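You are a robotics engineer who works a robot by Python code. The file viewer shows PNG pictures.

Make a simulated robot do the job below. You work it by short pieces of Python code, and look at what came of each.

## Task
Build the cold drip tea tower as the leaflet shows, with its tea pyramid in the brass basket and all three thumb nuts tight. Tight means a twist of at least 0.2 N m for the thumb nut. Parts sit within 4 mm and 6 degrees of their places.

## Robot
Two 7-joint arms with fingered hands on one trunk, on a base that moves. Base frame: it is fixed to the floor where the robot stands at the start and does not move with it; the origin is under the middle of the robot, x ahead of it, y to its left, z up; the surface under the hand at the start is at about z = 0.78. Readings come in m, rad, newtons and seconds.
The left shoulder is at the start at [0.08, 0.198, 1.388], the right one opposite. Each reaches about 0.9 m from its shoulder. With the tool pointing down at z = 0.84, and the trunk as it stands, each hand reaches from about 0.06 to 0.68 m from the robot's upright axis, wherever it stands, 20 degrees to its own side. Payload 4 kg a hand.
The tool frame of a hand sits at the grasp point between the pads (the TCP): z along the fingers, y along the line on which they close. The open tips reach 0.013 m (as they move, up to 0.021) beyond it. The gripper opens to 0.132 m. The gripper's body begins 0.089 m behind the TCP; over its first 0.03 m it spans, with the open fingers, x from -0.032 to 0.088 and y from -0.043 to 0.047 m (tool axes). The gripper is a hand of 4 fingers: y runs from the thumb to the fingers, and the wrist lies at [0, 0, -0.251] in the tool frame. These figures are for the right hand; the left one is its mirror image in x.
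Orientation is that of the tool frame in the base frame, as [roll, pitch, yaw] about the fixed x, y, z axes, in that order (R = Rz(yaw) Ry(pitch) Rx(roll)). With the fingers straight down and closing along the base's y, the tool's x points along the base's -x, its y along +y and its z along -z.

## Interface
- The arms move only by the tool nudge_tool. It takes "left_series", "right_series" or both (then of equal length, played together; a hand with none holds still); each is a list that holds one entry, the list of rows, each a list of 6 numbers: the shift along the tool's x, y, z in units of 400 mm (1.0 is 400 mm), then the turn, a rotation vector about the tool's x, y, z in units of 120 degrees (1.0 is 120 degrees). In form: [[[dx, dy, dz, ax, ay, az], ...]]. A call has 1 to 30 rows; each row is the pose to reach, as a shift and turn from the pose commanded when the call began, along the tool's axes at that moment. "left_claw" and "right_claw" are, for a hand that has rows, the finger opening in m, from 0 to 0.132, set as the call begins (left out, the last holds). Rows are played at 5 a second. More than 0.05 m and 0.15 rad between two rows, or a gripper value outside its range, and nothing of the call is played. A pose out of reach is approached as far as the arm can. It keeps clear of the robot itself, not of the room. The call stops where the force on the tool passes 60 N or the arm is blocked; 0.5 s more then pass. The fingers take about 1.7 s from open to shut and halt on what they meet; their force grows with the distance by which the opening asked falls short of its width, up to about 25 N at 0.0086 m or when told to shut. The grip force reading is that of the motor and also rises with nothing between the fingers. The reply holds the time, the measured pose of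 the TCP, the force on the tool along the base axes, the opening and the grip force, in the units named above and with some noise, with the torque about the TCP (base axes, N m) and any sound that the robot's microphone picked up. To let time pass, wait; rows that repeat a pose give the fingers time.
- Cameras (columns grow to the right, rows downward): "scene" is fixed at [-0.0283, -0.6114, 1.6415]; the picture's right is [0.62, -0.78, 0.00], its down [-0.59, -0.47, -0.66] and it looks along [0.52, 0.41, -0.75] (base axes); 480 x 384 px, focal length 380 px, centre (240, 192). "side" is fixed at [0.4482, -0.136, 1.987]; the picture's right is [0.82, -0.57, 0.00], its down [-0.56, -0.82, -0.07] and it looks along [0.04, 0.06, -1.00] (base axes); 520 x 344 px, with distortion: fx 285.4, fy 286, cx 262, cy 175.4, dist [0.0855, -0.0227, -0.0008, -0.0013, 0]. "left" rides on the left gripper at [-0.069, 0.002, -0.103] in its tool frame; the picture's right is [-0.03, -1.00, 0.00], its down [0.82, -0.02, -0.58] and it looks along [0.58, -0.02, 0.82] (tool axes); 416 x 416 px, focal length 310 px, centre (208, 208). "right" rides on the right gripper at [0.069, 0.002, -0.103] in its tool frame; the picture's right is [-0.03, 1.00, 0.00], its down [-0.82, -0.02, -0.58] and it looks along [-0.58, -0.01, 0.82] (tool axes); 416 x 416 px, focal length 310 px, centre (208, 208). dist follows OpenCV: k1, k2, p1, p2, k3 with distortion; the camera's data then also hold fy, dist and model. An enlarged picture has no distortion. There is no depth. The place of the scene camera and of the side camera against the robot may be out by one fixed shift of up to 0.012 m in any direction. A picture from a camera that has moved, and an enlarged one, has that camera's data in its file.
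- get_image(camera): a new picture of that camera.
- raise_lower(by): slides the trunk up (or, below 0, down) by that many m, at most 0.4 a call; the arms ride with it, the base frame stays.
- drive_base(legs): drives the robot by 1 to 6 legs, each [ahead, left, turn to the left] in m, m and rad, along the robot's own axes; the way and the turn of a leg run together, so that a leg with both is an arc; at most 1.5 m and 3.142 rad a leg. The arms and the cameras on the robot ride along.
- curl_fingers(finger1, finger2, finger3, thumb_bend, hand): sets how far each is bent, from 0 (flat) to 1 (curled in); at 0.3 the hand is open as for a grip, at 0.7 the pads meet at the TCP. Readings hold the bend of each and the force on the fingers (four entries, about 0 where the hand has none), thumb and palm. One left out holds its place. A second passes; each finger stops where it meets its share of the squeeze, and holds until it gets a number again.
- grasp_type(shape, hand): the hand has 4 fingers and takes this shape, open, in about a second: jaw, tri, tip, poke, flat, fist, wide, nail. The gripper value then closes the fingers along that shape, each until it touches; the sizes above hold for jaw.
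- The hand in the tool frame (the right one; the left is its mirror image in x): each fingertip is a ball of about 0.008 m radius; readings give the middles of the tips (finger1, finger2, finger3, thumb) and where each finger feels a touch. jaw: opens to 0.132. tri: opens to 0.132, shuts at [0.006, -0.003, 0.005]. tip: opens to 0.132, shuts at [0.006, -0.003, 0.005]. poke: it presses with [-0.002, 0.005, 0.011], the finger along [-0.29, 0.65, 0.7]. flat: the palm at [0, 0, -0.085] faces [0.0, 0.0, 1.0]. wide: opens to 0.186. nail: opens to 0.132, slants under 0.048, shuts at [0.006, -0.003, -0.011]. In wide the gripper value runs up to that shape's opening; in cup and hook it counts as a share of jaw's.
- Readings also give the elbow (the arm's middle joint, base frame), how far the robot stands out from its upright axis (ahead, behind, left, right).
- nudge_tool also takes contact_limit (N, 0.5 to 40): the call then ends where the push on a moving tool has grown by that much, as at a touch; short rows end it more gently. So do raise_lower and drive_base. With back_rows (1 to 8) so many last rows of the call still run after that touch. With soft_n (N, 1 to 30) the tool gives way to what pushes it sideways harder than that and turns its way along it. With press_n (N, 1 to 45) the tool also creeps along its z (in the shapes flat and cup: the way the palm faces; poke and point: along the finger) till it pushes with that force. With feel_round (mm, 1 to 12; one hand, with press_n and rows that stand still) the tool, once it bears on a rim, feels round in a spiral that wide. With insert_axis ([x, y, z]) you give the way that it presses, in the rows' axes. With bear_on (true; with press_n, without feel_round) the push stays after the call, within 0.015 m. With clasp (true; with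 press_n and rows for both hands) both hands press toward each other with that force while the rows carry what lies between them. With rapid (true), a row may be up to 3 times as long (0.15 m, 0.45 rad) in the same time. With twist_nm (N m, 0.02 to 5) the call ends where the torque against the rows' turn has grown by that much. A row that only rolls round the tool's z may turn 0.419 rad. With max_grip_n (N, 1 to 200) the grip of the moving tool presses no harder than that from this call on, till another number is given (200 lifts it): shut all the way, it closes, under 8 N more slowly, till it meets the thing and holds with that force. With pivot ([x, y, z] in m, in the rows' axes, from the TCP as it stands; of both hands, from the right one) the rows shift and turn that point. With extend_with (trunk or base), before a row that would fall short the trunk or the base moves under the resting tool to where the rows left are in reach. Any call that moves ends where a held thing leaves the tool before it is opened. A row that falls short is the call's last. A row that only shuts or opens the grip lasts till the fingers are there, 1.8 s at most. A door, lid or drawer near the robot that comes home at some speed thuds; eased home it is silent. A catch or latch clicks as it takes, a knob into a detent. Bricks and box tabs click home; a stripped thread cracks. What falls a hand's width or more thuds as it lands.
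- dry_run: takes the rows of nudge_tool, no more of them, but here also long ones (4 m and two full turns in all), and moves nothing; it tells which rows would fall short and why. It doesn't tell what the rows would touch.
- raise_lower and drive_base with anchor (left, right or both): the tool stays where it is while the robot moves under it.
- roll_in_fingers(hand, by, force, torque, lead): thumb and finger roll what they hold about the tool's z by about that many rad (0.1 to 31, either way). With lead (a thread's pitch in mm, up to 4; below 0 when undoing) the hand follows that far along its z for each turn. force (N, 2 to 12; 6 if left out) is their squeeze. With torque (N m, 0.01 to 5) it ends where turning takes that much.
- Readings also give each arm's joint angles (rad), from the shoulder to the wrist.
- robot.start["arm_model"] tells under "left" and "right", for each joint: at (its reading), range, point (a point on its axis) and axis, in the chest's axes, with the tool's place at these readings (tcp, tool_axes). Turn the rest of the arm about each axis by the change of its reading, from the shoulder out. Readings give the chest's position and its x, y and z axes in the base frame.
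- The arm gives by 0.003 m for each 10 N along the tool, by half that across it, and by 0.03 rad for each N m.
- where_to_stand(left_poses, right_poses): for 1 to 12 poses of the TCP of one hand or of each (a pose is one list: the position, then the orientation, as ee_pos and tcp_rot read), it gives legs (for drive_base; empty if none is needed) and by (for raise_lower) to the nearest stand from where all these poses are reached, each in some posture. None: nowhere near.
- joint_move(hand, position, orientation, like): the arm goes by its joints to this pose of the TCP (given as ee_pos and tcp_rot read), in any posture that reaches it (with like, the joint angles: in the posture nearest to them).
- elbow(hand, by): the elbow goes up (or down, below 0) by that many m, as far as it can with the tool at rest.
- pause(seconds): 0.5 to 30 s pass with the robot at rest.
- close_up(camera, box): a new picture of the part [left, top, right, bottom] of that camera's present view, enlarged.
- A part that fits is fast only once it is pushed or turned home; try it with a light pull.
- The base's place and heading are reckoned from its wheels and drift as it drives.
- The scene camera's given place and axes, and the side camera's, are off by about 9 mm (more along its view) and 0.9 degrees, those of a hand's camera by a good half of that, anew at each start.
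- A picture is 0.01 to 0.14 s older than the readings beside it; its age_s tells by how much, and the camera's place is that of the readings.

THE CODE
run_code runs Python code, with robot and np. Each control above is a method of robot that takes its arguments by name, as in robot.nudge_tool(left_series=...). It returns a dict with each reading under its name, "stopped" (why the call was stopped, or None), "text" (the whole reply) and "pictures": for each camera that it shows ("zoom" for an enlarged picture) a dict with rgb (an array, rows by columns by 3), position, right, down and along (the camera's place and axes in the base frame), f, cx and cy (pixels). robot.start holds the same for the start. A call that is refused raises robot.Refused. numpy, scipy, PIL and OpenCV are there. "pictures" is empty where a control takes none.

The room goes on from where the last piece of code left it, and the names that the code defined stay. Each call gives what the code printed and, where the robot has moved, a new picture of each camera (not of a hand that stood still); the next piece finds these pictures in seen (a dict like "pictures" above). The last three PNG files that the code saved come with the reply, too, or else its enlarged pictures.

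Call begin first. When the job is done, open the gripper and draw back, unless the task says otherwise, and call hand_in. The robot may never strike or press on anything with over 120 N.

Request:
begin()

```text
The code runs in /workdir/runs/start0.
time_s: 0.0
left_ee_pos: [0.3827, 0.0695, 1.0492]
left_tcp_rot: [-3.141, 0.001, -3.141]
left_ft_force: [0.1, 0.0, 0.6]
left_ft_torque: [0.04, 0.0, 0.0]
left_grip_width: 0.1321
left_finger_force: 0.0
left_shape: jaw
left_bend: [0.3, 0.3, 0.3, 0.3]
left_finger forces: [0.0, 0.0, 0.0, 0.0, 0.0, 0.1]
left_fingertips: [[-0.0178, 0.074, 0.0045], [0.0177, 0.0733, 0.0055], [0.0184, -0.0737, 0.0056], [-0.0187, -0.0743, 0.005]]
left_joint angles: [-0.398, -0.754, 1.656, 1.154, 1.871, 2.834, -2.443]
left_elbow: [0.1172, 0.1827, 1.1887]
right_ee_pos: [0.398, -0.2283, 0.9915]
right_tcp_rot: [3.14, -0.001, 3.141]
right_ft_force: [0.6, 0.0, 0.1]
right_ft_torque: [-0.02, -0.01, 0.0]
right_grip_width: 0.1319
right_finger_force: 0.1
right_shape: jaw
right_bend: [0.3, 0.3, 0.3, 0.3]
right_finger forces: [0.1, 0.0, 0.0, 0.0, 0.0, 0.1]
right_fingertips: [[0.0181, 0.0738, 0.0052], [-0.0186, 0.0745, 0.0049], [-0.0181, -0.0741, 0.005], [0.0177, -0.0739, 0.0049]]
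right_joint angles: [0.098, -0.592, 1.203, 1.449, 1.847, 2.861, 0.18]
right_elbow: [0.1148, -0.2009, 1.1314]
trunk travel left (down, up): [-0.798, 0.042]
robot x, y, heading: [-0.0003, 0.003, 0.004]
stands out: [0.477, 0.275, 0.315, 0.312]
chest position: [0.0012, 0.0001, 1.3891]
chest axes: [[1.0, 0.0, -0.0011], [0.0, 1.0, 0.0003], [0.0011, -0.0003, 1.0]]
at 0 s; pictures: scene, right, left, side
```

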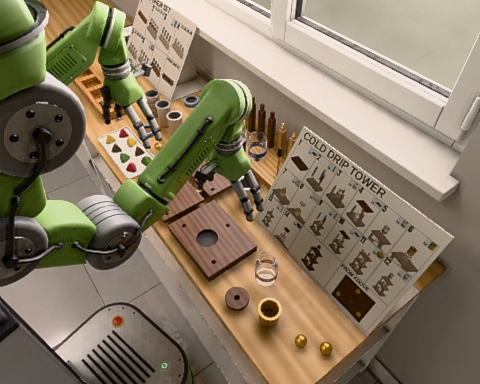

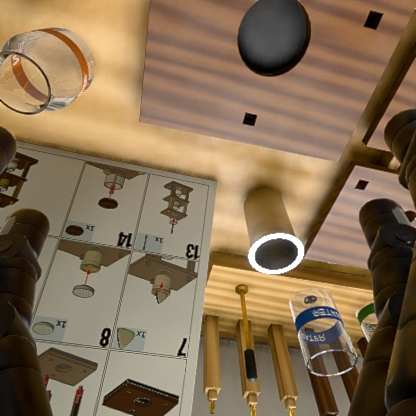

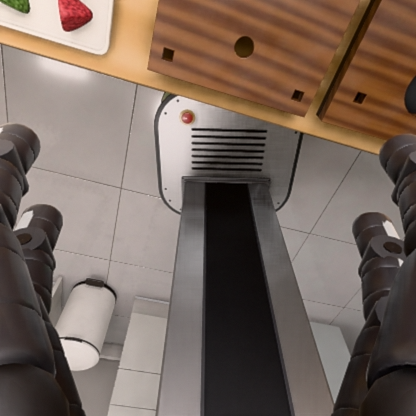

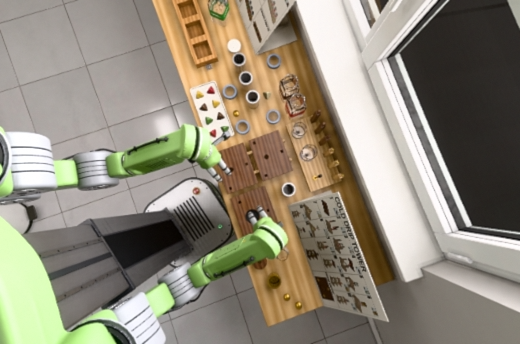

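```python
from PIL import Image
def save(r,name,key='zoom'):
    Image.fromarray(np.asarray(r['pictures'][key]['rgb']).astype(np.uint8)).save(name)
r=robot.close_up(camera='scene',box=[255,120,455,340]); save(r,'a.png'); print(r['pictures']['zoom']['rgb'].shape)
r=robot.close_up(camera='side',box=[180,0,360,200]); save(r,'b.png')
r=robot.close_up(camera='side',box=[210,130,400,330]); save(r,'c.png')
print(robot.start.keys())
print(robot.start['arm_model'])
```

```text
(384, 480, 3)
dict_keys(['stopped', 'text', 'time_s', 'left_ee_pos', 'left_tcp_rot', 'left_ft_force', 'left_ft_torque', 'left_grip_width', 'left_finger_force', 'left_shape', 'left_bend', 'left_finger forces', 'left_fingertips', 'left_joint angles', 'left_elbow', 'right_ee_pos', 'right_tcp_rot', 'right_ft_force', 'right_ft_torque', 'right_grip_width', 'right_finger_force', 'right_shape', 'right_bend', 'right_finger forces', 'right_fingertips', 'right_joint angles', 'right_elbow', 'trunk travel left (down, up)', 'robot x, y, heading', 'stands out', 'chest position', 'chest axes', 'pictures', 'arm_model'])
{'left': {'at': [-0.39828, -0.75398, 1.65632, 1.15314, 1.87082, 2.83494, -2.44311], 'range': [[-1.8675, 1.8675], [-1.15192, 2.16421], [-0.45379, 1.65806], [0.03491, 2.56563], [-2.86234, 2.86234], [-2.86234, 2.86234], [-3.00197, 3.00197]], 'point': [[0.0783, 0.1979, 0.1002], [0.0784, 0.1979, 0.0002], [-0.0274, 0.2425, -0.1224], [0.1148, 0.1827, -0.198], [0.2098, 0.1427, -0.1843], [0.379, 0.0715, -0.0874], [0.3791, 0.0714, -0.1574]], 'axis': [[-0.0011, 0.0003, 1.0], [-0.3878, -0.9217, -0.0002], [-0.3878, -0.9217, -0.0002], [-0.3878, -0.9217, -0.0002], [-0.8151, 0.343, -0.4669], [-0.6645, 0.5572, 0.498], [-0.0023, 0.0011, 1.0]], 'slides': [False, False, False, False, False, False, False], 'tcp': [0.3795, 0.0712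, -0.3388], 'tool_axes': [[-1.0, -0.0004, -0.0023], [-0.0004, 1.0, -0.0011], [0.0023, -0.0011, -1.0]]}, 'right': {'at': [0.09704, -0.59132, 1.20218, 1.44932, 1.84691, 2.86007, 0.1789], 'range': [[-1.8675, 1.8675], [-1.15192, 2.16421], [-0.45379, 1.65806], [0.03491, 2.56563], [-2.86234, 2.86234], [-2.86234, 2.86234], [-3.00197, 3.00197]], 'point': [[0.0783, -0.1971, 0.1003], [0.0784, -0.1971, 0.0003], [-0.0146, -0.1881, -0.1393], [0.1108, -0.2003, -0.256], [0.2134, -0.2103, -0.2418], [0.3956, -0.2281, -0.144], [0.3956, -0.2281, -0.214]], 'axis': [[0.0011, -0.0003, -1.0], [-0.0969, -0.9953, 0.0002], [-0.0969, -0.9953, 0.0002], [-0.0969, -0.9953, 0.0002], [0.8779, -0.0854, 0.4712], [0.8527, 0.154, -0.4992], [0.0012, -0.0003, -1.0]], 'slides': [False, False, False, False, False, False, False], 'tcp': [0.3959, -0.2281, -0.3953], 'tool_axes': [[-1.0, -0.0001, -0.0012], [0.0, 1.0, -0.0003], [0.0012, -0.0003, -1.0]]}}
at 0 s; pictures: a.png, b.png, c.png
```

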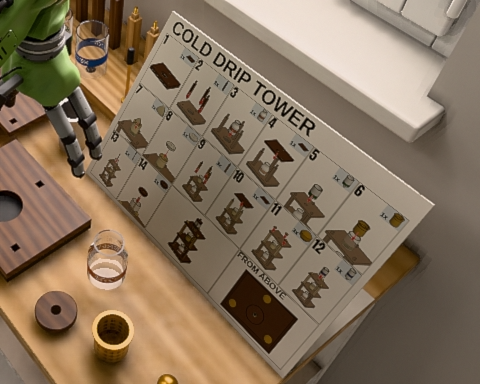

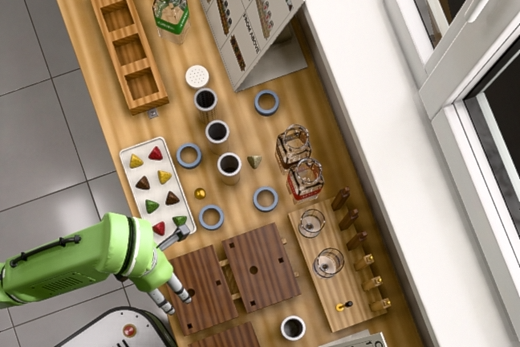

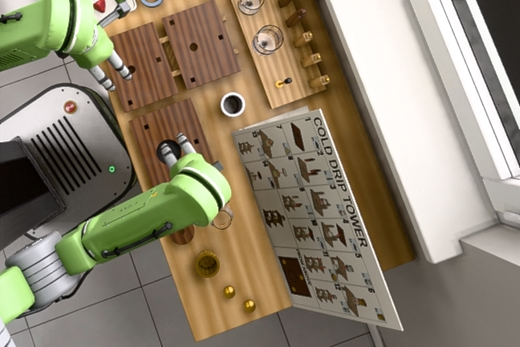

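```python
import cv2
def zoom(cam,box):
    r=robot.close_up(camera=cam,box=[int(b) for b in box]); return r['pictures']['zoom']
def rgb(p): return np.asarray(p['rgb']).astype(np.uint8)
def mosaic(cam,x0,y0,nx,ny,w,h):
    rows=[]
    for j in range(ny):
        rows.append(np.hstack([rgb(zoom(cam,[x0+i*w,y0+j*h,x0+(i+1)*w,y0+(j+1)*h])) for i in range(nx)]))
    return np.vstack(rows)
M=mosaic('scene',240,120,3,4,80,64)
print(M.shape)
Image.fromarray(M).save('m.png')
src=np.float32([[(305-240)*6,(125-120)*6],[(454-240)*6,(237-120)*6],[(367-240)*6,(335-120)*6],[(255-240)*6,(220-120)*6]])
H=cv2.getPerspectiveTransform(src,np.float32([[0,0],[1600,0],[1600,1150],[0,1150]]))
W=cv2.warpPerspective(M,H,(1600,1150),flags=cv2.INTER_CUBIC)
Image.fromarray(W).save('w.png')
```

```text
(1536, 1440, 3)
at 0 s; pictures: m.png, w.png
```

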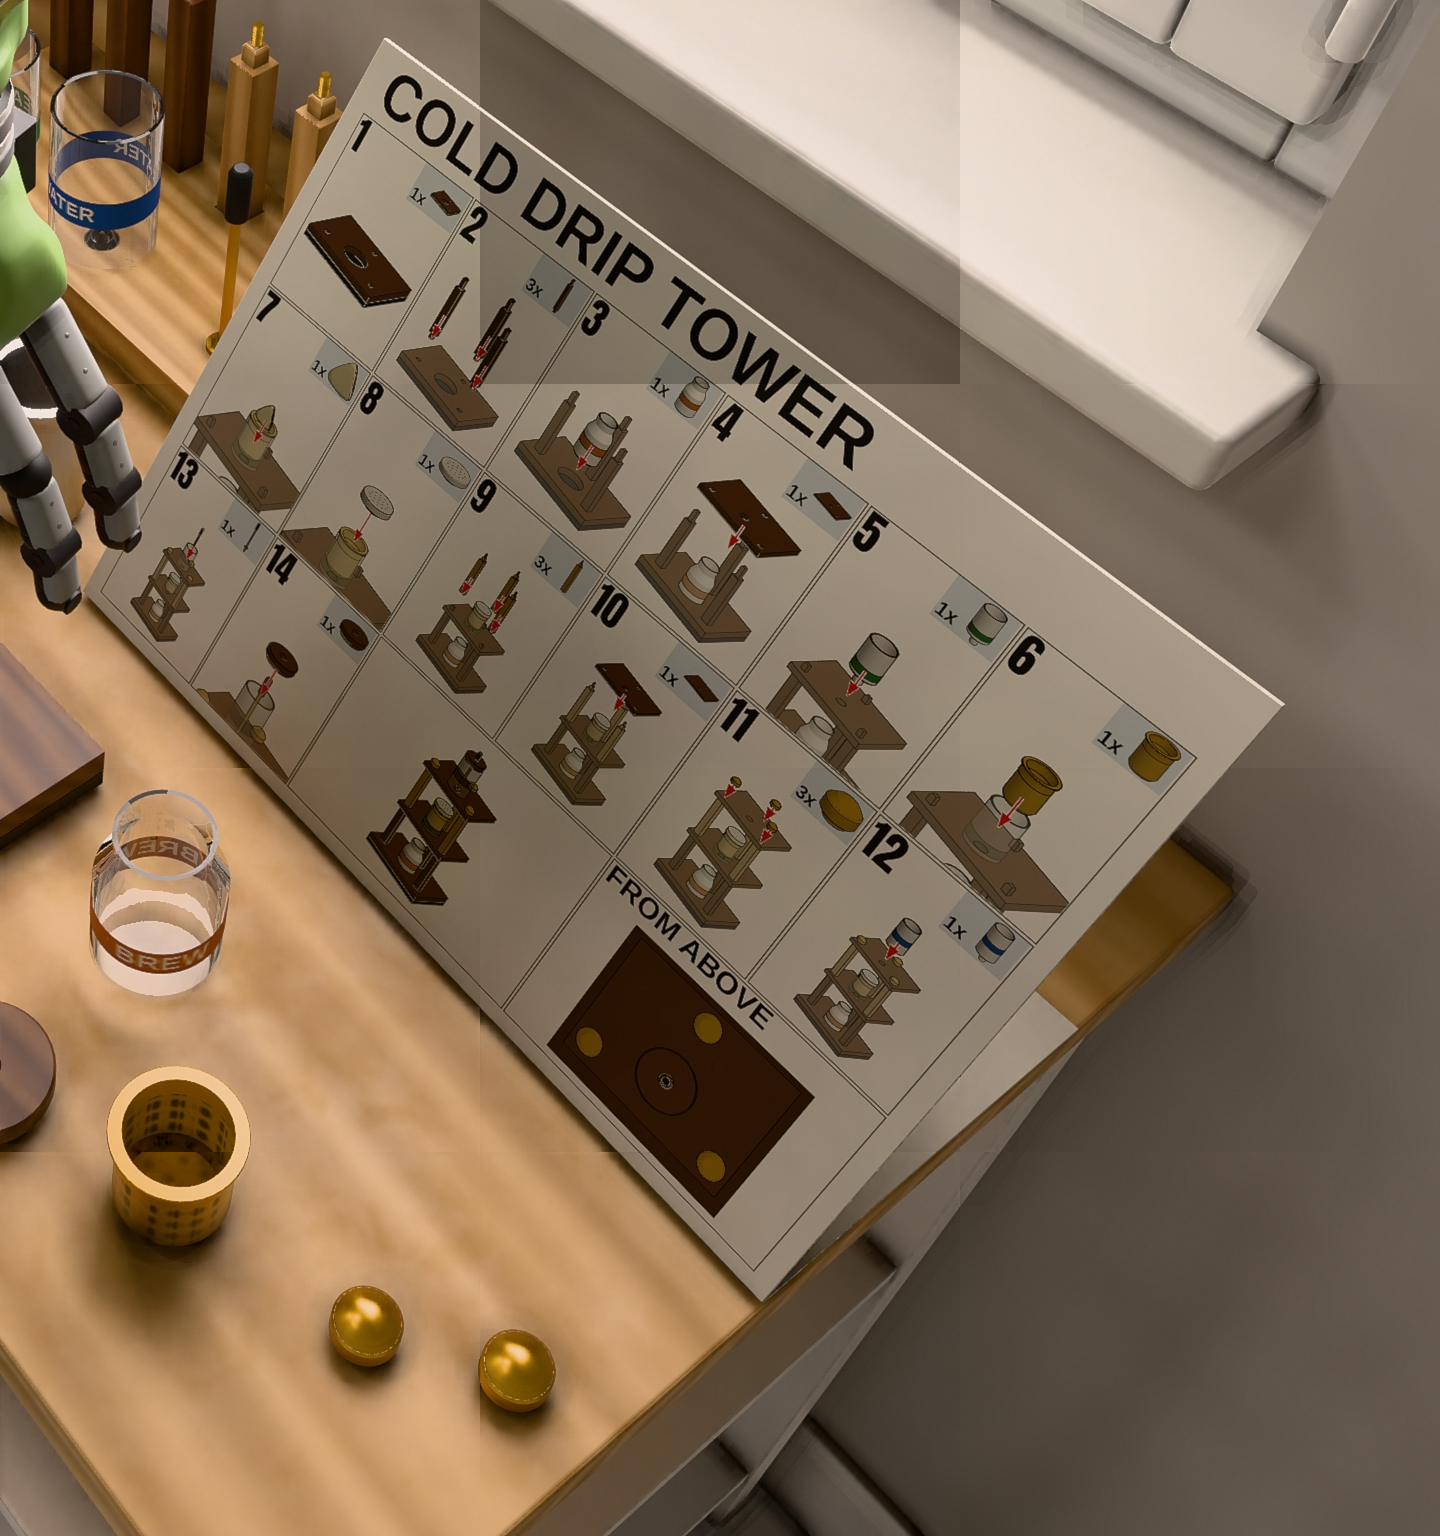

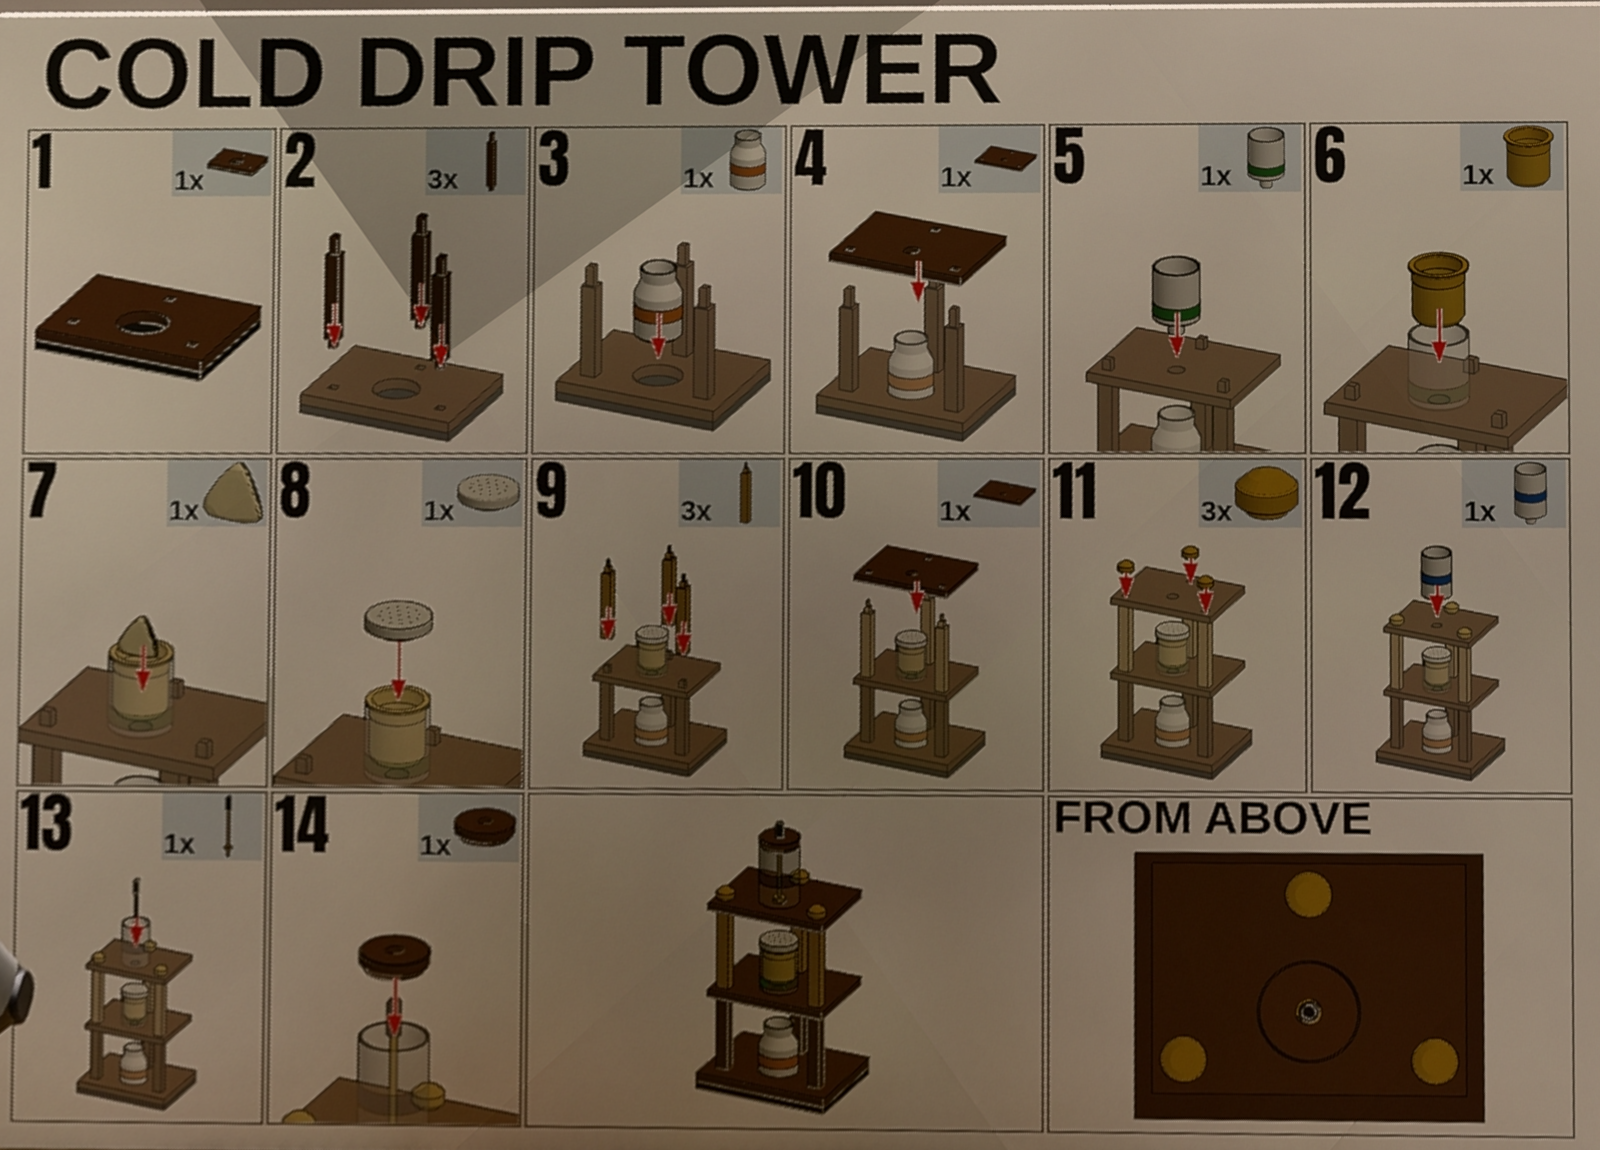

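```python
M=mosaic('side',160,0,3,4,87,57)
print(M.shape)
Image.fromarray(M).save('m.png')
M=mosaic('scene',70,0,3,3,80,64)
Image.fromarray(M).save('m2.png')
M=mosaic('side',200,170,2,3,87,57)
Image.fromarray(M).save('m3.png')
```

```text
(1388, 1560, 3)
at 0 s; pictures: m.png, m2.png, m3.png
```

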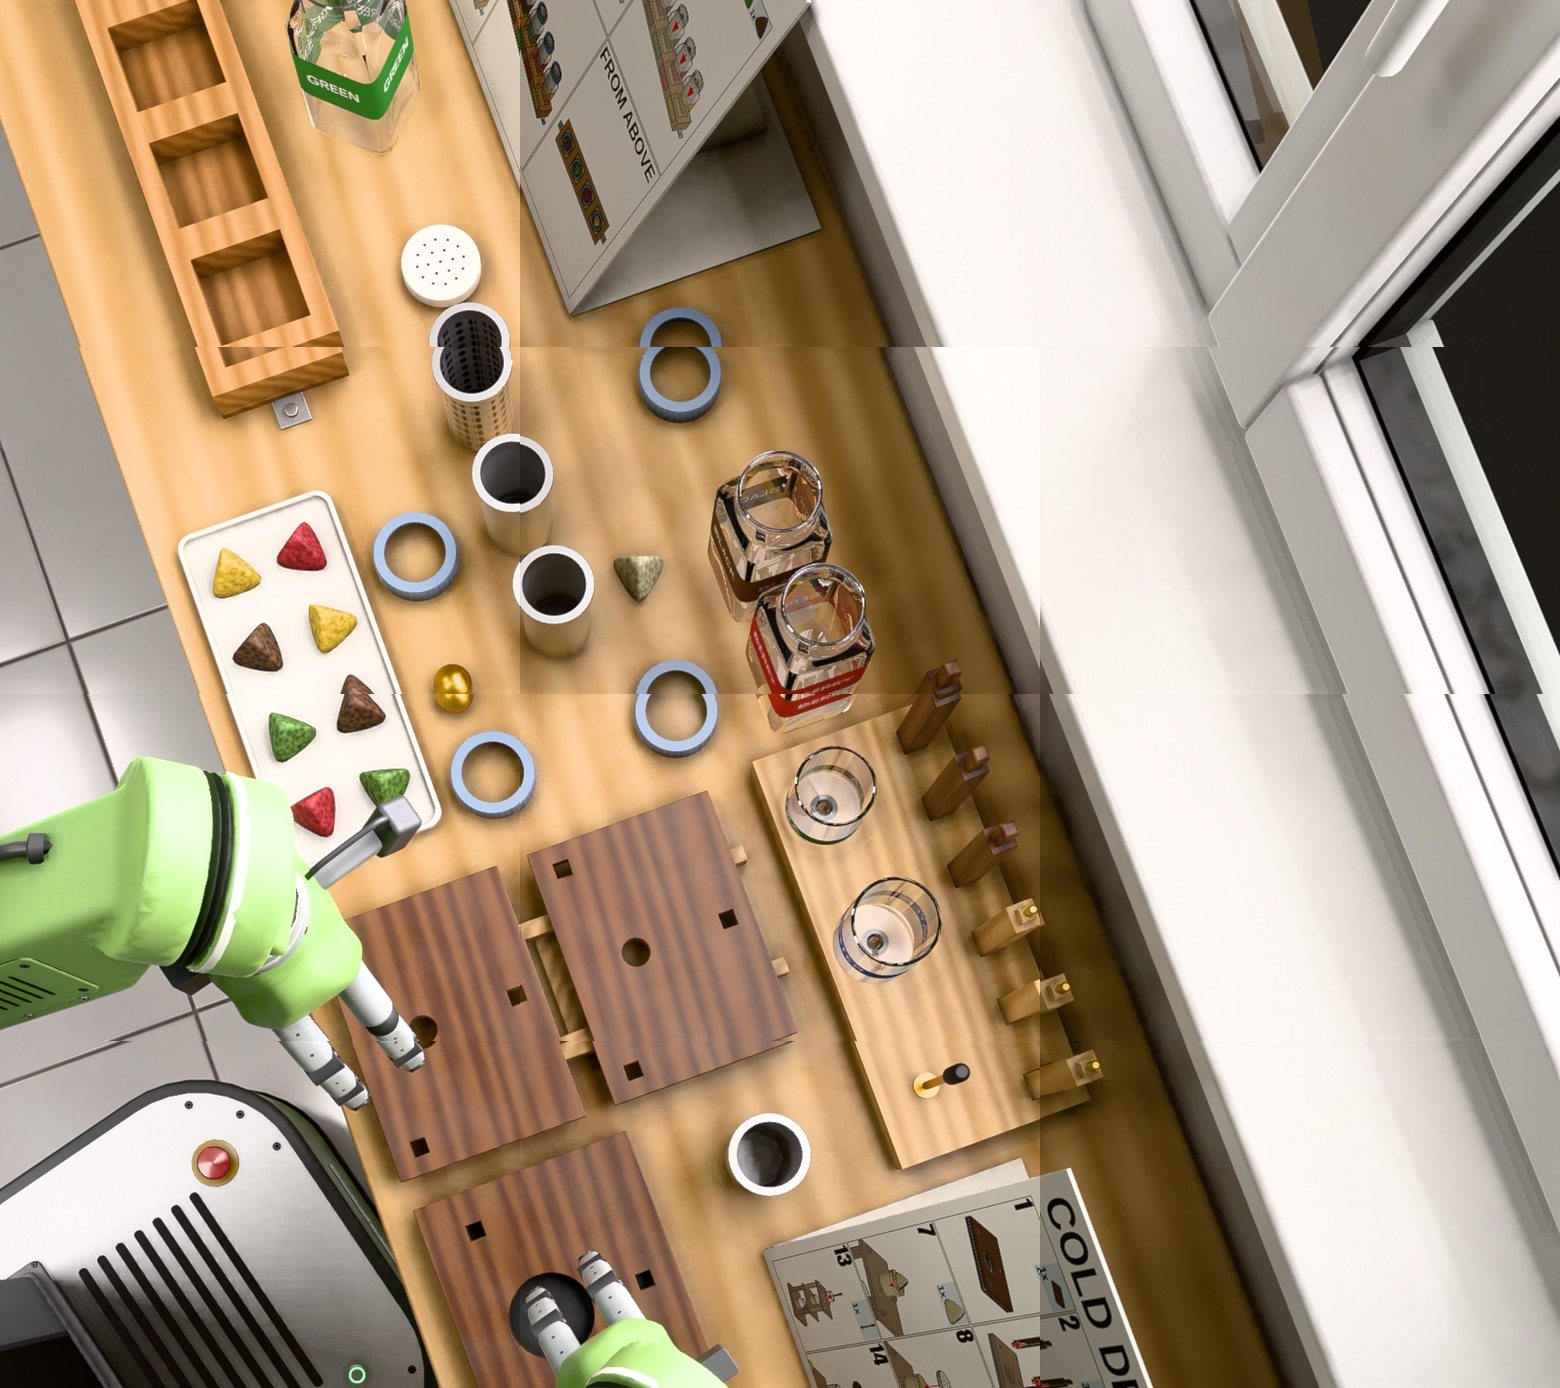

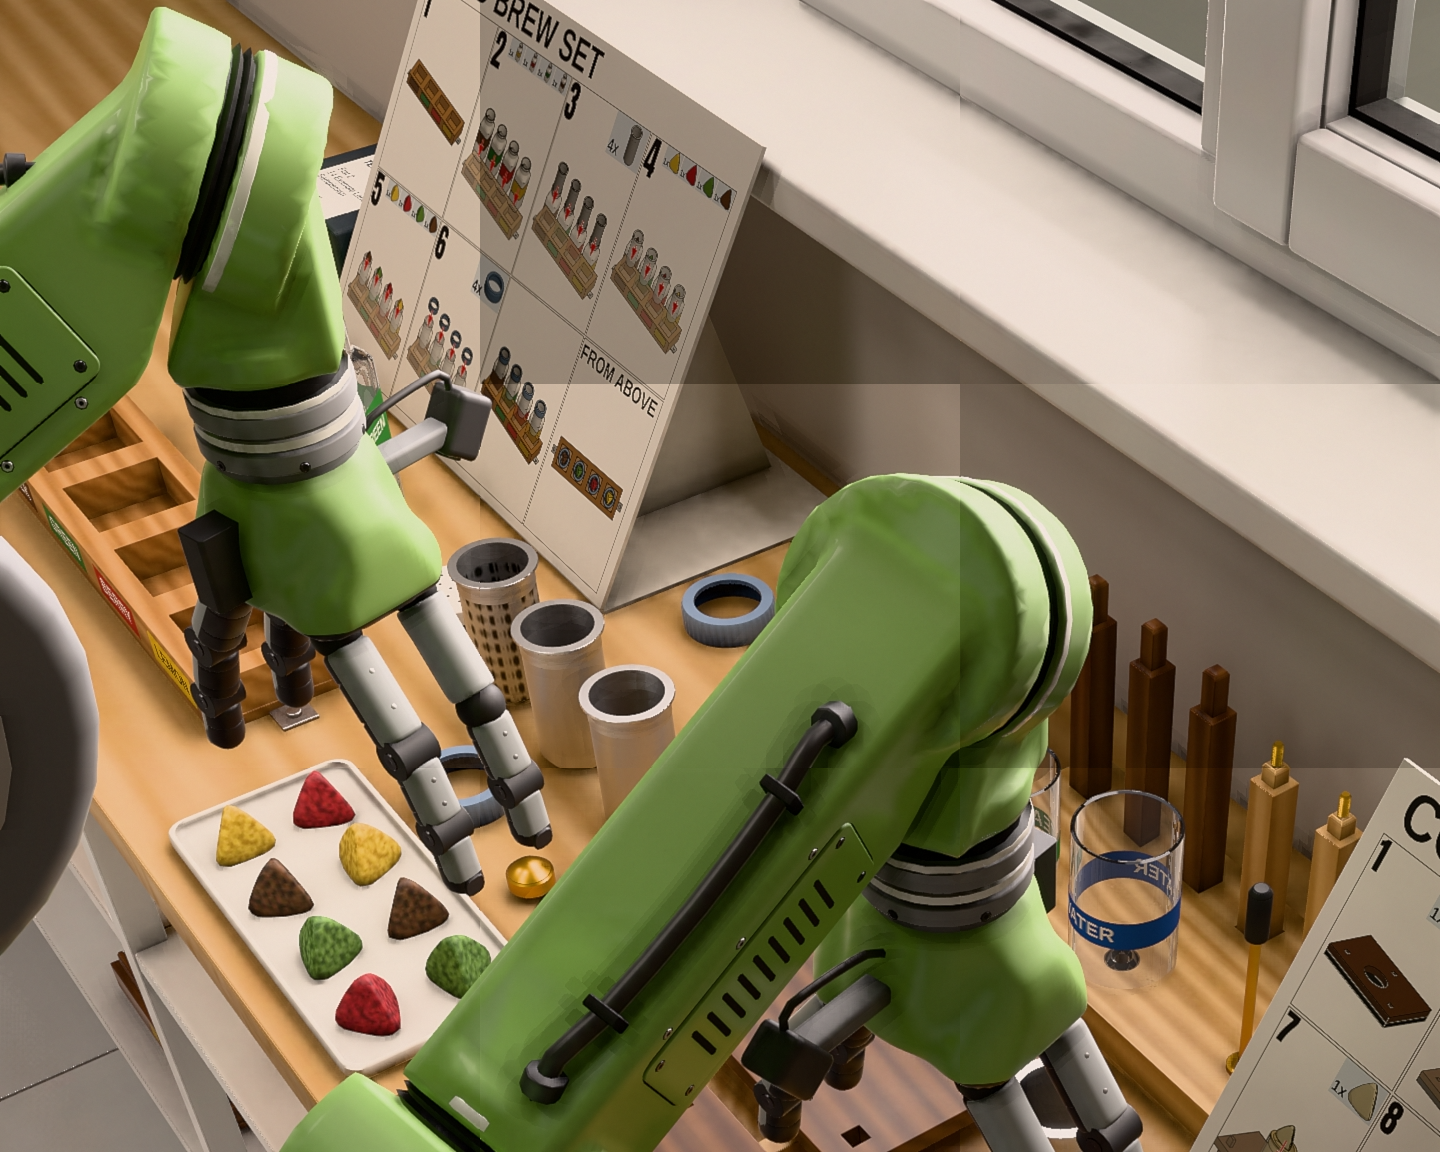

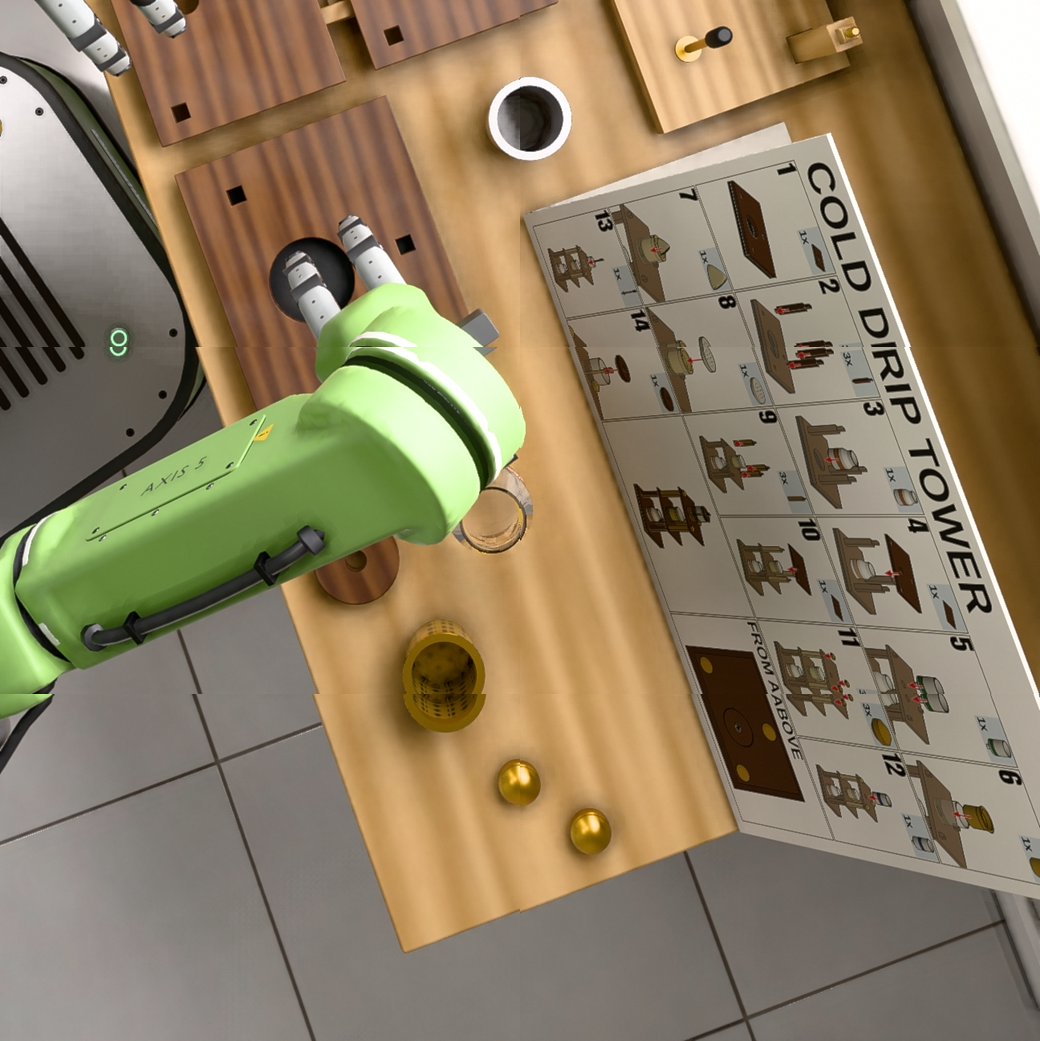

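```python
lib = r'''
import numpy as np, cv2, time, pickle
from PIL import Image, ImageDraw
from scipy.spatial.transform import Rotation as Rot
from scipy.optimize import least_squares
np.set_printoptions(precision=4,suppress=True,linewidth=160)
A=lambda *a: np.array(a if len(a)>1 else a[0],dtype=float)
def unit(v): v=np.asarray(v,float); return v/np.linalg.norm(v)
def rgb(p): return np.asarray(p['rgb']).astype(np.uint8)
def camR(p): return np.array([p['right'],p['down'],p['along']],float).T
def ray(p,u,v):
    if p.get('dist') is not None and np.any(p.get('dist')):
        K=np.array([[p['f'],0,p['cx']],[0,p.get('fy',p['f']),p['cy']],[0,0,1.]])
        x,y=cv2.undistortPoints(np.array([[[u,v]]],float),K,np.array(p['dist'],float))[0,0]
    else:
        x=(u-p['cx'])/p['f']; y=(v-p['cy'])/p.get('fy',p['f'])
    return np.array(p['position'],float), unit(camR(p)@A(x,y,1))
def onz(p,u,v,z):
    o,d=ray(p,u,v); return o+d*(z-o[2])/d[2]
def proj(p,X):
    X=np.asarray(X,float); c=(X-np.array(p['position'],float))@camR(p)
    x=c[...,0]/c[...,2]; y=c[...,1]/c[...,2]
    if p.get('dist') is not None and np.any(p.get('dist')):
        k1,k2,p1,p2,k3=p['dist']; r2=x*x+y*y; g=1+k1*r2+k2*r2**2+k3*r2**3
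        x,y=x*g+2*p1*x*y+p2*(r2+2*x*x), y*g+p1*(r2+2*y*y)+2*p2*x*y
    return np.stack([x*p['f']+p['cx'],y*p.get('fy',p['f'])+p['cy']],-1)
def tri(obs):
    M=np.zeros((3,3)); b=np.zeros(3); rs=[ray(*o) for o in obs]
    for o,d in rs:
        P=np.eye(3)-np.outer(d,d); M+=P; b+=P@o
    X=np.linalg.solve(M,b)
    return X,[round(float(np.linalg.norm(np.cross(X-o,d))),4) for o,d in rs]
def zoom(cam,box):
    r=robot.close_up(camera=cam,box=[int(round(b)) for b in box]); return r['pictures']['zoom']
def sv(im,name):
    if isinstance(im,dict): im=rgb(im)
    Image.fromarray(im).save(name)
'''
open('lib0.py','w').write(lib); exec(lib)
P=robot.start['pictures']
for k,p in P.items(): print(k,{a:b for a,b in p.items() if a!='rgb'})
z=zoom('side',[200,170,287,227]); print({a:b for a,b in z.items() if a!='rgb'})
z=zoom('right',[200,170,280,250]); print({a:b for a,b in z.items() if a!='rgb'})
r=robot.get_image(camera='right'); print(r.keys()); print(r['text'])
S=P['side']; C=P['scene']
def sp(x,y): return (160+x/5.98, y/6.09)
for n,(x,y),zz in [('base FL',(414,1210),.805),('base BL',(626,1131),.805),('hole FL',(476,1230),.805),('hole B',(646,1279),.805),('shelf2 FL',(528,856),.81),('shelf2 BL',(708,791),.81),('shelf2 BR',(797,1035),.81),('shelf2 FR',(616,1104),.81),('disc',(441,262),.79),('pyr',(638,575),.79),('nut3',(452,686),.79),('dark1',(947,668),.92),('light3',(1097,1065),.92),('needle',(957,1073),.91),('blue',(896,921),.88),('green',(835,786),.87),('cup',(769,1154),.87)]:
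    print(n,onz(S,*sp(x,y),zz))
```

```text
scene {'position': array([-0.0283, -0.6114,  1.6415]), 'right': array([ 0.6217, -0.7832,  0.    ]), 'down': array([-0.5876, -0.4664, -0.6612]), 'along': array([ 0.5178,  0.4111, -0.7502]), 'f': 380.3, 'cx': 240.0, 'cy': 192.0, 'age_s': 0.093}
right {'position': array([ 0.3283, -0.2263,  1.0959]), 'right': array([0.0241, 0.9997, 0.0013]), 'down': array([ 0.8168, -0.0205,  0.5765]), 'along': array([ 0.5765, -0.0129, -0.817 ]), 'f': 309.5, 'cx': 208.0, 'cy': 208.0, 'age_s': 0.074}
left {'position': array([0.451 , 0.0723, 1.1523]), 'right': array([ 0.0259, -0.9997, -0.0004]), 'down': array([-0.8157, -0.0214,  0.5781]), 'along': array([-0.578 , -0.0146, -0.8159]), 'f': 309.5, 'cx': 208.0, 'cy': 208.0, 'age_s': 0.079}
side {'position': array([ 0.4482, -0.136 ,  1.987 ]), 'right': array([ 0.8247, -0.5655,  0.    ]), 'down': array([-0.564 , -0.8225, -0.0735]), 'along': array([ 0.0416,  0.0606, -0.9973]), 'f': 285.4, 'cx': 262.0, 'cy': 175.4, 'fy': 286.0, 'dist': array([ 0.0855, -0.0227, -0.0008, -0.0013,  0.    ]), 'model': 'radial', 'age_s': 0.081}
{'position': array([ 0.4482, -0.136 ,  1.987 ]), 'right': array([ 0.8247, -0.5655,  0.    ]), 'down': array([-0.564 , -0.8225, -0.0735]), 'along': array([ 0.0416,  0.0606, -0.9973]), 'f': 1712.9, 'cx': 370.1, 'cy': 35.2, 'age_s': 0.081}
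{'position': array([ 0.3283, -0.2263,  1.0959]), 'right': array([0.0241, 0.9997, 0.0013]), 'down': array([ 0.8168, -0.0205,  0.5765]), 'along': array([ 0.5765, -0.0129, -0.817 ]), 'f': 1609.5, 'cx': 41.6, 'cy': 197.6, 'age_s': 0.074}
dict_keys(['stopped', 'text', 'taken', 'pictures'])
taken
base FL [ 0.3319 -0.067   0.805 ]
base BL [ 0.4825 -0.1057  0.805 ]
hole FL [ 0.3595 -0.1023  0.805 ]
hole B [ 0.4374 -0.1957  0.805 ]
shelf2 FL [0.5324 0.0875 0.81  ]
shelf2 BL [0.6612 0.0535 0.81  ]
shelf2 BR [ 0.6168 -0.1191  0.81  ]
shelf2 FR [ 0.487  -0.0869  0.81  ]
disc [0.7188 0.4714 0.79  ]
pyr [0.7101 0.2103 0.79  ]
nut3 [0.5565 0.2203 0.79  ]
dark1 [0.8094 0.0133 0.92  ]
light3 [ 0.7442 -0.2413  0.92  ]
needle [ 0.672  -0.1969  0.91  ]
blue [ 0.7018 -0.0965  0.88  ]
green [ 0.7214 -0.0011  0.87  ]
cup [ 0.5494 -0.1724  0.87  ]
at 0 s; pictures: 044_zoom.png, 045_zoom.png
```

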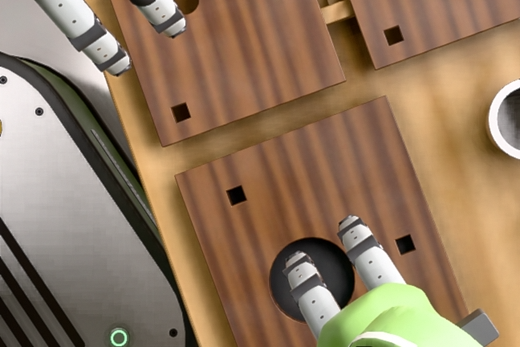

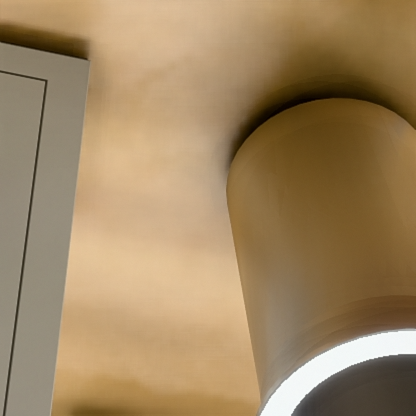

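```python
lib = r'''
AM=robot.start['arm_model']
ST={'r':robot.start}
def R_of(r,h): return Rot.from_euler('xyz',r[h+'_tcp_rot']).as_matrix()
def P_of(r,h): return np.array(r[h+'_ee_pos'],float)
def pose(h): return P_of(ST['r'],h),R_of(ST['r'],h)
def Rz(a): return Rot.from_euler('z',a).as_matrix()
def Ry(a): return Rot.from_euler('y',a).as_matrix()
def Rx(a): return Rot.from_euler('x',a).as_matrix()
RD=np.diag([-1.,1,-1])
rad=np.radians; deg=np.degrees
def eul(R): return Rot.from_matrix(R).as_euler('xyz')
def rv(R): return Rot.from_matrix(R).as_rotvec()
def ex(v): return Rot.from_rotvec(v).as_matrix()
def chest(r=None):
    r=r or ST['r']; return np.array(r['chest position'],float),np.array(r['chest axes'],float).T
def fkc(h,q):
    m=AM[h]; R=np.eye(3); t=np.zeros(3); pts=[]; axs=[]
    for i in range(7):
        p=np.array(m['point'][i]); a=unit(m['axis'][i])
        pts.append(R@p+t); axs.append(R@a)
        Ri=ex(a*(q[i]-m['at'][i])); t=t+R@(p-Ri@p); R=R@Ri
    return R@np.array(m['tcp'])+t, R@np.array(m['tool_axes']).T, np.array(pts), np.array(axs)
def fk(h,q,ch=None):
    c,Rc=ch or chest(); p,R,pts,axs=fkc(h,q); return c+Rc@p,Rc@R,c+pts@Rc.T
def ik(h,p,R,q0=None,ch=None,w=0.002):
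    ch=ch or chest(); q0=np.array(q0 if q0 is not None else ST['r'][h+'_joint angles'],float)
    lo,hi=np.array(AM[h]['range']).T; lo=lo+.02; hi=hi-.02; q0=np.clip(q0,lo+1e-4,hi-1e-4)
    def f(q):
        pp,RR,_=fk(h,q,ch); return np.r_[pp-p,0.3*rv(RR@R.T),w*(q-q0)]
    s=least_squares(f,q0,bounds=(lo,hi),max_nfev=60); e=f(s.x)
    return s.x,float(np.linalg.norm(e[:6]))
def upd(r):
    if 'right_ee_pos' in r or 'left_ee_pos' in r:
        n=dict(ST['r']); n.update(r); ST['r']=n
    return r
def brief(h,r=None):
    r=r or ST['r']
    print(h[0].upper(),'p',A(r[h+'_ee_pos']),'rpy',deg(r[h+'_tcp_rot']).round(1),'F',A(r[h+'_ft_force']),'T',A(r[h+'_ft_torque']),'w',r[h+'_grip_width'],'gf',r[h+'_finger_force'],'stop',r.get('stopped'))
'''
open('lib1.py','w').write(lib); exec(lib)
rs=[upd(robot.pause(seconds=0.5)) for i in range(6)]
print(rs[0]['text'])
for h in ['left','right']:
    print(np.array([r[h+'_ee_pos'] for r in rs]), np.array([r[h+'_tcp_rot'] for r in rs]))
    print(fk(h,rs[-1][h+'_joint angles']))
```

```text
time_s: 0.5
left_ee_pos: [0.3825, 0.0693, 1.0491]
left_tcp_rot: [-3.141, -0.001, -3.141]
left_ft_force: [-0.3, -0.3, 0.4]
left_mean force: [0.17, -0.06, -0.01]
left_ft_torque: [0.01, 0.0, -0.02]
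left_grip_width: 0.1321
left_finger_force: 0.0
left_shape: jaw
left_bend: [0.3, 0.3, 0.3, 0.3]
left_finger forces: [0.1, 0.0, 0.1, 0.0, 0.1, 0.0]
left_fingertips: [[-0.0178, 0.074, 0.0045], [0.0177, 0.0733, 0.0055], [0.0184, -0.0737, 0.0056], [-0.0187, -0.0743, 0.005]]
left_joint angles: [-0.4, -0.754, 1.658, 1.152, 1.871, 2.836, -2.443]
left_elbow: [0.1172, 0.1827, 1.1887]
right_ee_pos: [0.3976, -0.2284, 0.9918]
right_tcp_rot: [3.14, -0.001, 3.141]
right_ft_force: [-0.6, -0.5, -0.4]
right_mean force: [-0.11, -0.13, 0.22]
right_ft_torque: [-0.01, 0.0, 0.04]
right_grip_width: 0.1319
right_finger_force: 0.1
right_shape: jaw
right_bend: [0.3, 0.3, 0.3, 0.3]
right_finger forces: [0.0, 0.1, 0.0, 0.1, 0.1, 0.0]
right_fingertips: [[0.0181, 0.0738, 0.0052], [-0.0186, 0.0745, 0.0049], [-0.0181, -0.0741, 0.005], [0.0177, -0.0739, 0.0049]]
right_joint angles: [0.098, -0.595, 1.208, 1.447, 1.845, 2.862, 0.176]
right_elbow: [0.113, -0.1977, 1.1339]
trunk travel left (down, up): [-0.798, 0.042]
robot x, y, heading: [-0.0003, 0.003, 0.004]
stands out: [0.476, 0.275, 0.315, 0.312]
chest position: [0.0013, 0.0001, 1.3891]
chest axes: [[1.0, 0.0, -0.0012], [0.0, 1.0, 0.0003], [0.0012, -0.0003, 1.0]]
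[[0.3825 0.0693 1.0491]
 [0.3827 0.0693 1.049 ]
 [0.3827 0.0693 1.049 ]
 [0.3825 0.0692 1.0492]
 [0.3825 0.0693 1.0491]
 [0.3827 0.0693 1.049 ]] [[-3.141 -0.001 -3.141]
 [-3.141 -0.001 -3.141]
 [-3.141 -0.001 -3.141]
 [-3.141 -0.001 -3.141]
 [-3.141 -0.001 -3.141]
 [-3.141 -0.001 -3.141]]
(array([0.3799, 0.0707, 1.0497]), array([[-1.    ,  0.0008, -0.0009],
       [ 0.0008,  1.    , -0.0011],
       [ 0.0009, -0.0011, -1.    ]]), array([[ 0.0797,  0.198 ,  1.4893],
       [ 0.0797,  0.198 ,  1.3893],
       [-0.0262,  0.2428,  1.2668],
       [ 0.1159,  0.1827,  1.1913],
       [ 0.2109,  0.1426,  1.2047],
       [ 0.3802,  0.071 ,  1.3011],
       [ 0.3801,  0.0709,  1.2311]]))
[[ 0.3976 -0.2284  0.9918]
 [ 0.3978 -0.2284  0.9918]
 [ 0.3978 -0.2284  0.9918]
 [ 0.3976 -0.2284  0.9919]
 [ 0.3976 -0.2284  0.9918]
 [ 0.3978 -0.2284  0.9918]] [[ 3.14  -0.001  3.141]
 [ 3.14  -0.001  3.141]
 [ 3.14  -0.001  3.141]
 [ 3.14  -0.001  3.141]
 [ 3.14  -0.001  3.141]
 [ 3.14  -0.001  3.141]]
(array([ 0.3971, -0.2282,  0.9945]), array([[-1.    , -0.0001,  0.0014],
       [-0.0002,  1.    , -0.0002],
       [-0.0014, -0.0002, -1.    ]]), array([[ 0.0797, -0.197 ,  1.4892],
       [ 0.0797, -0.197 ,  1.3892],
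       [-0.0137, -0.1878,  1.2499],
       [ 0.112 , -0.2002,  1.1336],
       [ 0.2146, -0.2103,  1.1478],
       [ 0.3967, -0.2283,  1.2458],
       [ 0.3968, -0.2283,  1.1758]]))
at 3 s; pictures: scene, side
```

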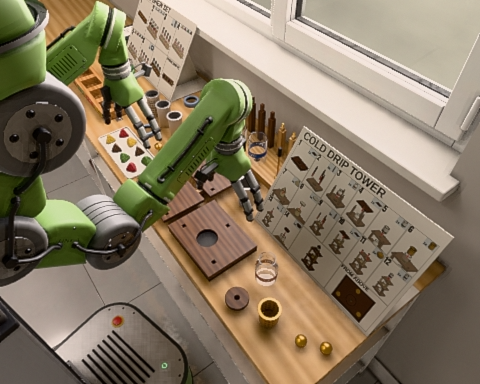

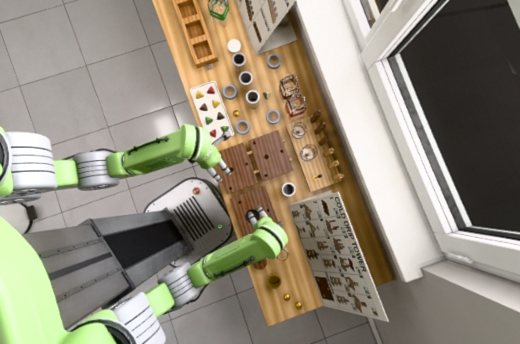

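```python
lib = r'''
def rowsfor(p0,R0,targets):
    out=[]
    for p,R in targets:
        out.append([float(x) for x in np.r_[R0.T@(p-p0)/0.4, rv(R0.T@R)/(2*np.pi/3)]])
    return out
def interp(p0,R0,p1,R1,step=0.03,astep=0.12):
    w=rv(R1@R0.T); n=int(max(1,np.ceil(np.linalg.norm(p1-p0)/step-1e-6),np.ceil(np.linalg.norm(w)/astep-1e-6)))
    return [(p0+(p1-p0)*k/n, ex(w*k/n)@R0) for k in range(1,n+1)]
def play(h,targets,claw=None,**kw):
    p0,R0=CMD.get(h) or pose(h)
    a={h+'_series':[rowsfor(p0,R0,targets)]}
    if claw is not None: a[h+'_claw']=float(claw)
    r=upd(robot.nudge_tool(**a,**kw))
    pm,Rm=pose(h)
    special=any(k in kw for k in ('press_n','soft_n','feel_round'))
    if r['stopped'] or special or np.linalg.norm(pm-targets[-1][0])>0.004: CMD[h]=None
    else: CMD[h]=(A(targets[-1][0]),targets[-1][1])
    return r
CMD={}
def cur(h): return CMD.get(h) or pose(h)
def move(h,p=None,R=None,claw=None,step=0.03,astep=0.12,hold=0,quiet=False,**kw):
    p0,R0=cur(h); p=p0 if p is None else A(p); R=R0 if R is None else R
    T=interp(p0,R0,p,R,step,astep)+[(p,R)]*hold
    while T:
        seg,T=T[:30],T[30:]
        r=play(h,seg,claw,**kw); claw=None
        if r['stopped']: break
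        if np.linalg.norm(pose(h)[0]-seg[-1][0])>0.01 and not kw:
            print('FELL SHORT',pose(h)[0]-seg[-1][0]); break
    if not quiet: brief(h,r)
    if r.get('sound') or r.get('sounds'): print('SOUND',r.get('sound'),r.get('sounds'))
    return r
def dry(h,p,R,p0R0=None):
    p0,R0=cur(h); T=interp(p0,R0,A(p),R,0.05,0.15)
    if len(T)>30: T=[T[int(i)] for i in np.linspace(0,len(T)-1,30)]
    return robot.dry_run(**{h+'_series':[rowsfor(p0,R0,T)]})['text']
YC=rad(-14.3)
def Rt(yaw=0,pitch=0):
    # yaw: deg about z; pitch: deg the fingers lean toward +x(of yawed frame)
    return Rz(rad(yaw))@Ry(-rad(pitch))@RD
'''
open('lib2.py','w').write(lib); exec(lib)
ch=(A(0.001,0,1.43),np.eye(3))
def bestik(h,p,R,ch=None,n=6):
    rng=np.random.default_rng(0); lo,hi=np.array(AM[h]['range']).T; best=None
    for i in range(n):
        q0=ST['r'][h+'_joint angles'] if i==0 else rng.uniform(lo,hi)
        q,e=ik(h,A(p),R,q0,ch,w=0.0005)
        if best is None or e<best[1]-1e-4: best=(q,e)
        if e<5e-4: break
    return best
for pitch in [0,20,40,60,90]:
    print('pitch',pitch)
    for z in [0.85,0.95,1.05,1.15,1.25,1.32]:
        print(z,' '.join('%5.3f'%bestik('right',[x,-0.2,z],Rt(-14,pitch),ch,3)[1] for x in [0.3,0.39,0.5,0.6,0.7,0.8]))
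```

```text
pitch 0
0.85 0.000 0.000 0.000 0.000 0.045 0.118
0.95 0.000 0.000 0.000 0.000 0.011 0.086
1.05 0.000 0.000 0.000 0.000 0.000 0.066
1.15 0.058 0.046 0.011 0.000 0.000 0.057
1.25 0.126 0.116 0.064 0.000 0.000 0.059
1.32 0.152 0.164 0.093 0.035 0.000 0.067
pitch 20
0.85 0.000 0.000 0.000 0.000 0.000 0.069
0.95 0.000 0.000 0.000 0.000 0.000 0.030
1.05 0.000 0.000 0.000 0.000 0.000 0.005
1.15 0.000 0.000 0.000 0.000 0.000 0.000
1.25 0.061 0.042 0.021 0.000 0.000 0.000
1.32 0.105 0.090 0.064 0.000 0.000 0.002
pitch 40
0.85 0.000 0.000 0.000 0.000 0.000 0.037
0.95 0.000 0.000 0.000 0.000 0.000 0.000
1.05 0.000 0.000 0.000 0.000 0.000 0.000
1.15 0.016 0.000 0.000 0.000 0.000 0.000
1.25 0.004 0.000 0.000 0.000 0.000 0.000
1.32 0.035 0.016 0.000 0.000 0.000 0.000
pitch 60
0.85 0.000 0.000 0.000 0.000 0.000 0.039
0.95 0.000 0.000 0.000 0.000 0.000 0.000
1.05 0.000 0.000 0.000 0.000 0.000 0.000
1.15 0.020 0.000 0.000 0.000 0.000 0.000
1.25 0.004 0.000 0.000 0.000 0.000 0.000
1.32 0.020 0.000 0.000 0.000 0.000 0.000
pitch 90
0.85 0.000 0.035 0.018 0.000 0.108 0.132
0.95 0.000 0.061 0.072 0.060 0.058 0.079
1.05 0.000 0.012 0.011 0.004 0.009 0.028
1.15 0.009 0.000 0.000 0.000 0.000 0.000
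1.25 0.009 0.000 0.000 0.000 0.000 0.000
1.32 0.012 0.002 0.000 0.000 0.000 0.000
at 3 s; pictures: none, as the robot has not moved
```

```python
ims=[]
for sh,ops in [('jaw',[0.05,0.02]),('tri',[0.132,0.05,0.02]),('tip',[0.132,0.05,0.02]),('nail',[0.05,0.02]),('wide',[0.186,0.15,0.133])]:
    upd(robot.grasp_type(shape=sh,hand='left'))
    for o in ops:
        r=move('left',claw=o,quiet=True)
        print(sh,o,r['left_grip_width'],r['left_bend'],A(r['left_fingertips']).round(4).tolist())
        if o in (0.02,0.15):
            ims.append(np.hstack([rgb(zoom('scene',[75,60,185,160])),cv2.resize(rgb(r['pictures']['left']),(384,384))]))
upd(robot.grasp_type(shape='jaw',hand='left'))
while len(ims)%2: ims.append(ims[0]*0)
sv(np.vstack([np.hstack(ims[i:i+2]) for i in range(0,len(ims),2)]),'a.png')
```

```text
jaw 0.05 0.0493 [0.55, 0.55, 0.55, 0.55] [[-0.0185, 0.033, 0.0056], [0.0183, 0.0332, 0.0047], [0.0175, -0.033, 0.005], [-0.0175, -0.0338, 0.0045]]
jaw 0.02 0.0205 [0.65, 0.65, 0.65, 0.64] [[-0.0181, 0.0175, 0.0049], [0.0176, 0.0174, 0.0052], [0.0182, -0.0167, 0.0044], [-0.0177, -0.0171, 0.0046]]
Traceback (most recent call last):
  File "code7", line 9, in <module>
    ims.append(np.hstack([rgb(zoom('scene',[75,60,185,160])),cv2.resize(rgb(r['pictures']['left']),(384,384))]))
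                                                                            ~~~~~~~~~~~~~^^^^^^^^
KeyError: 'left'
at 8 s; pictures: scene, left, side, 057_zoom.png
```

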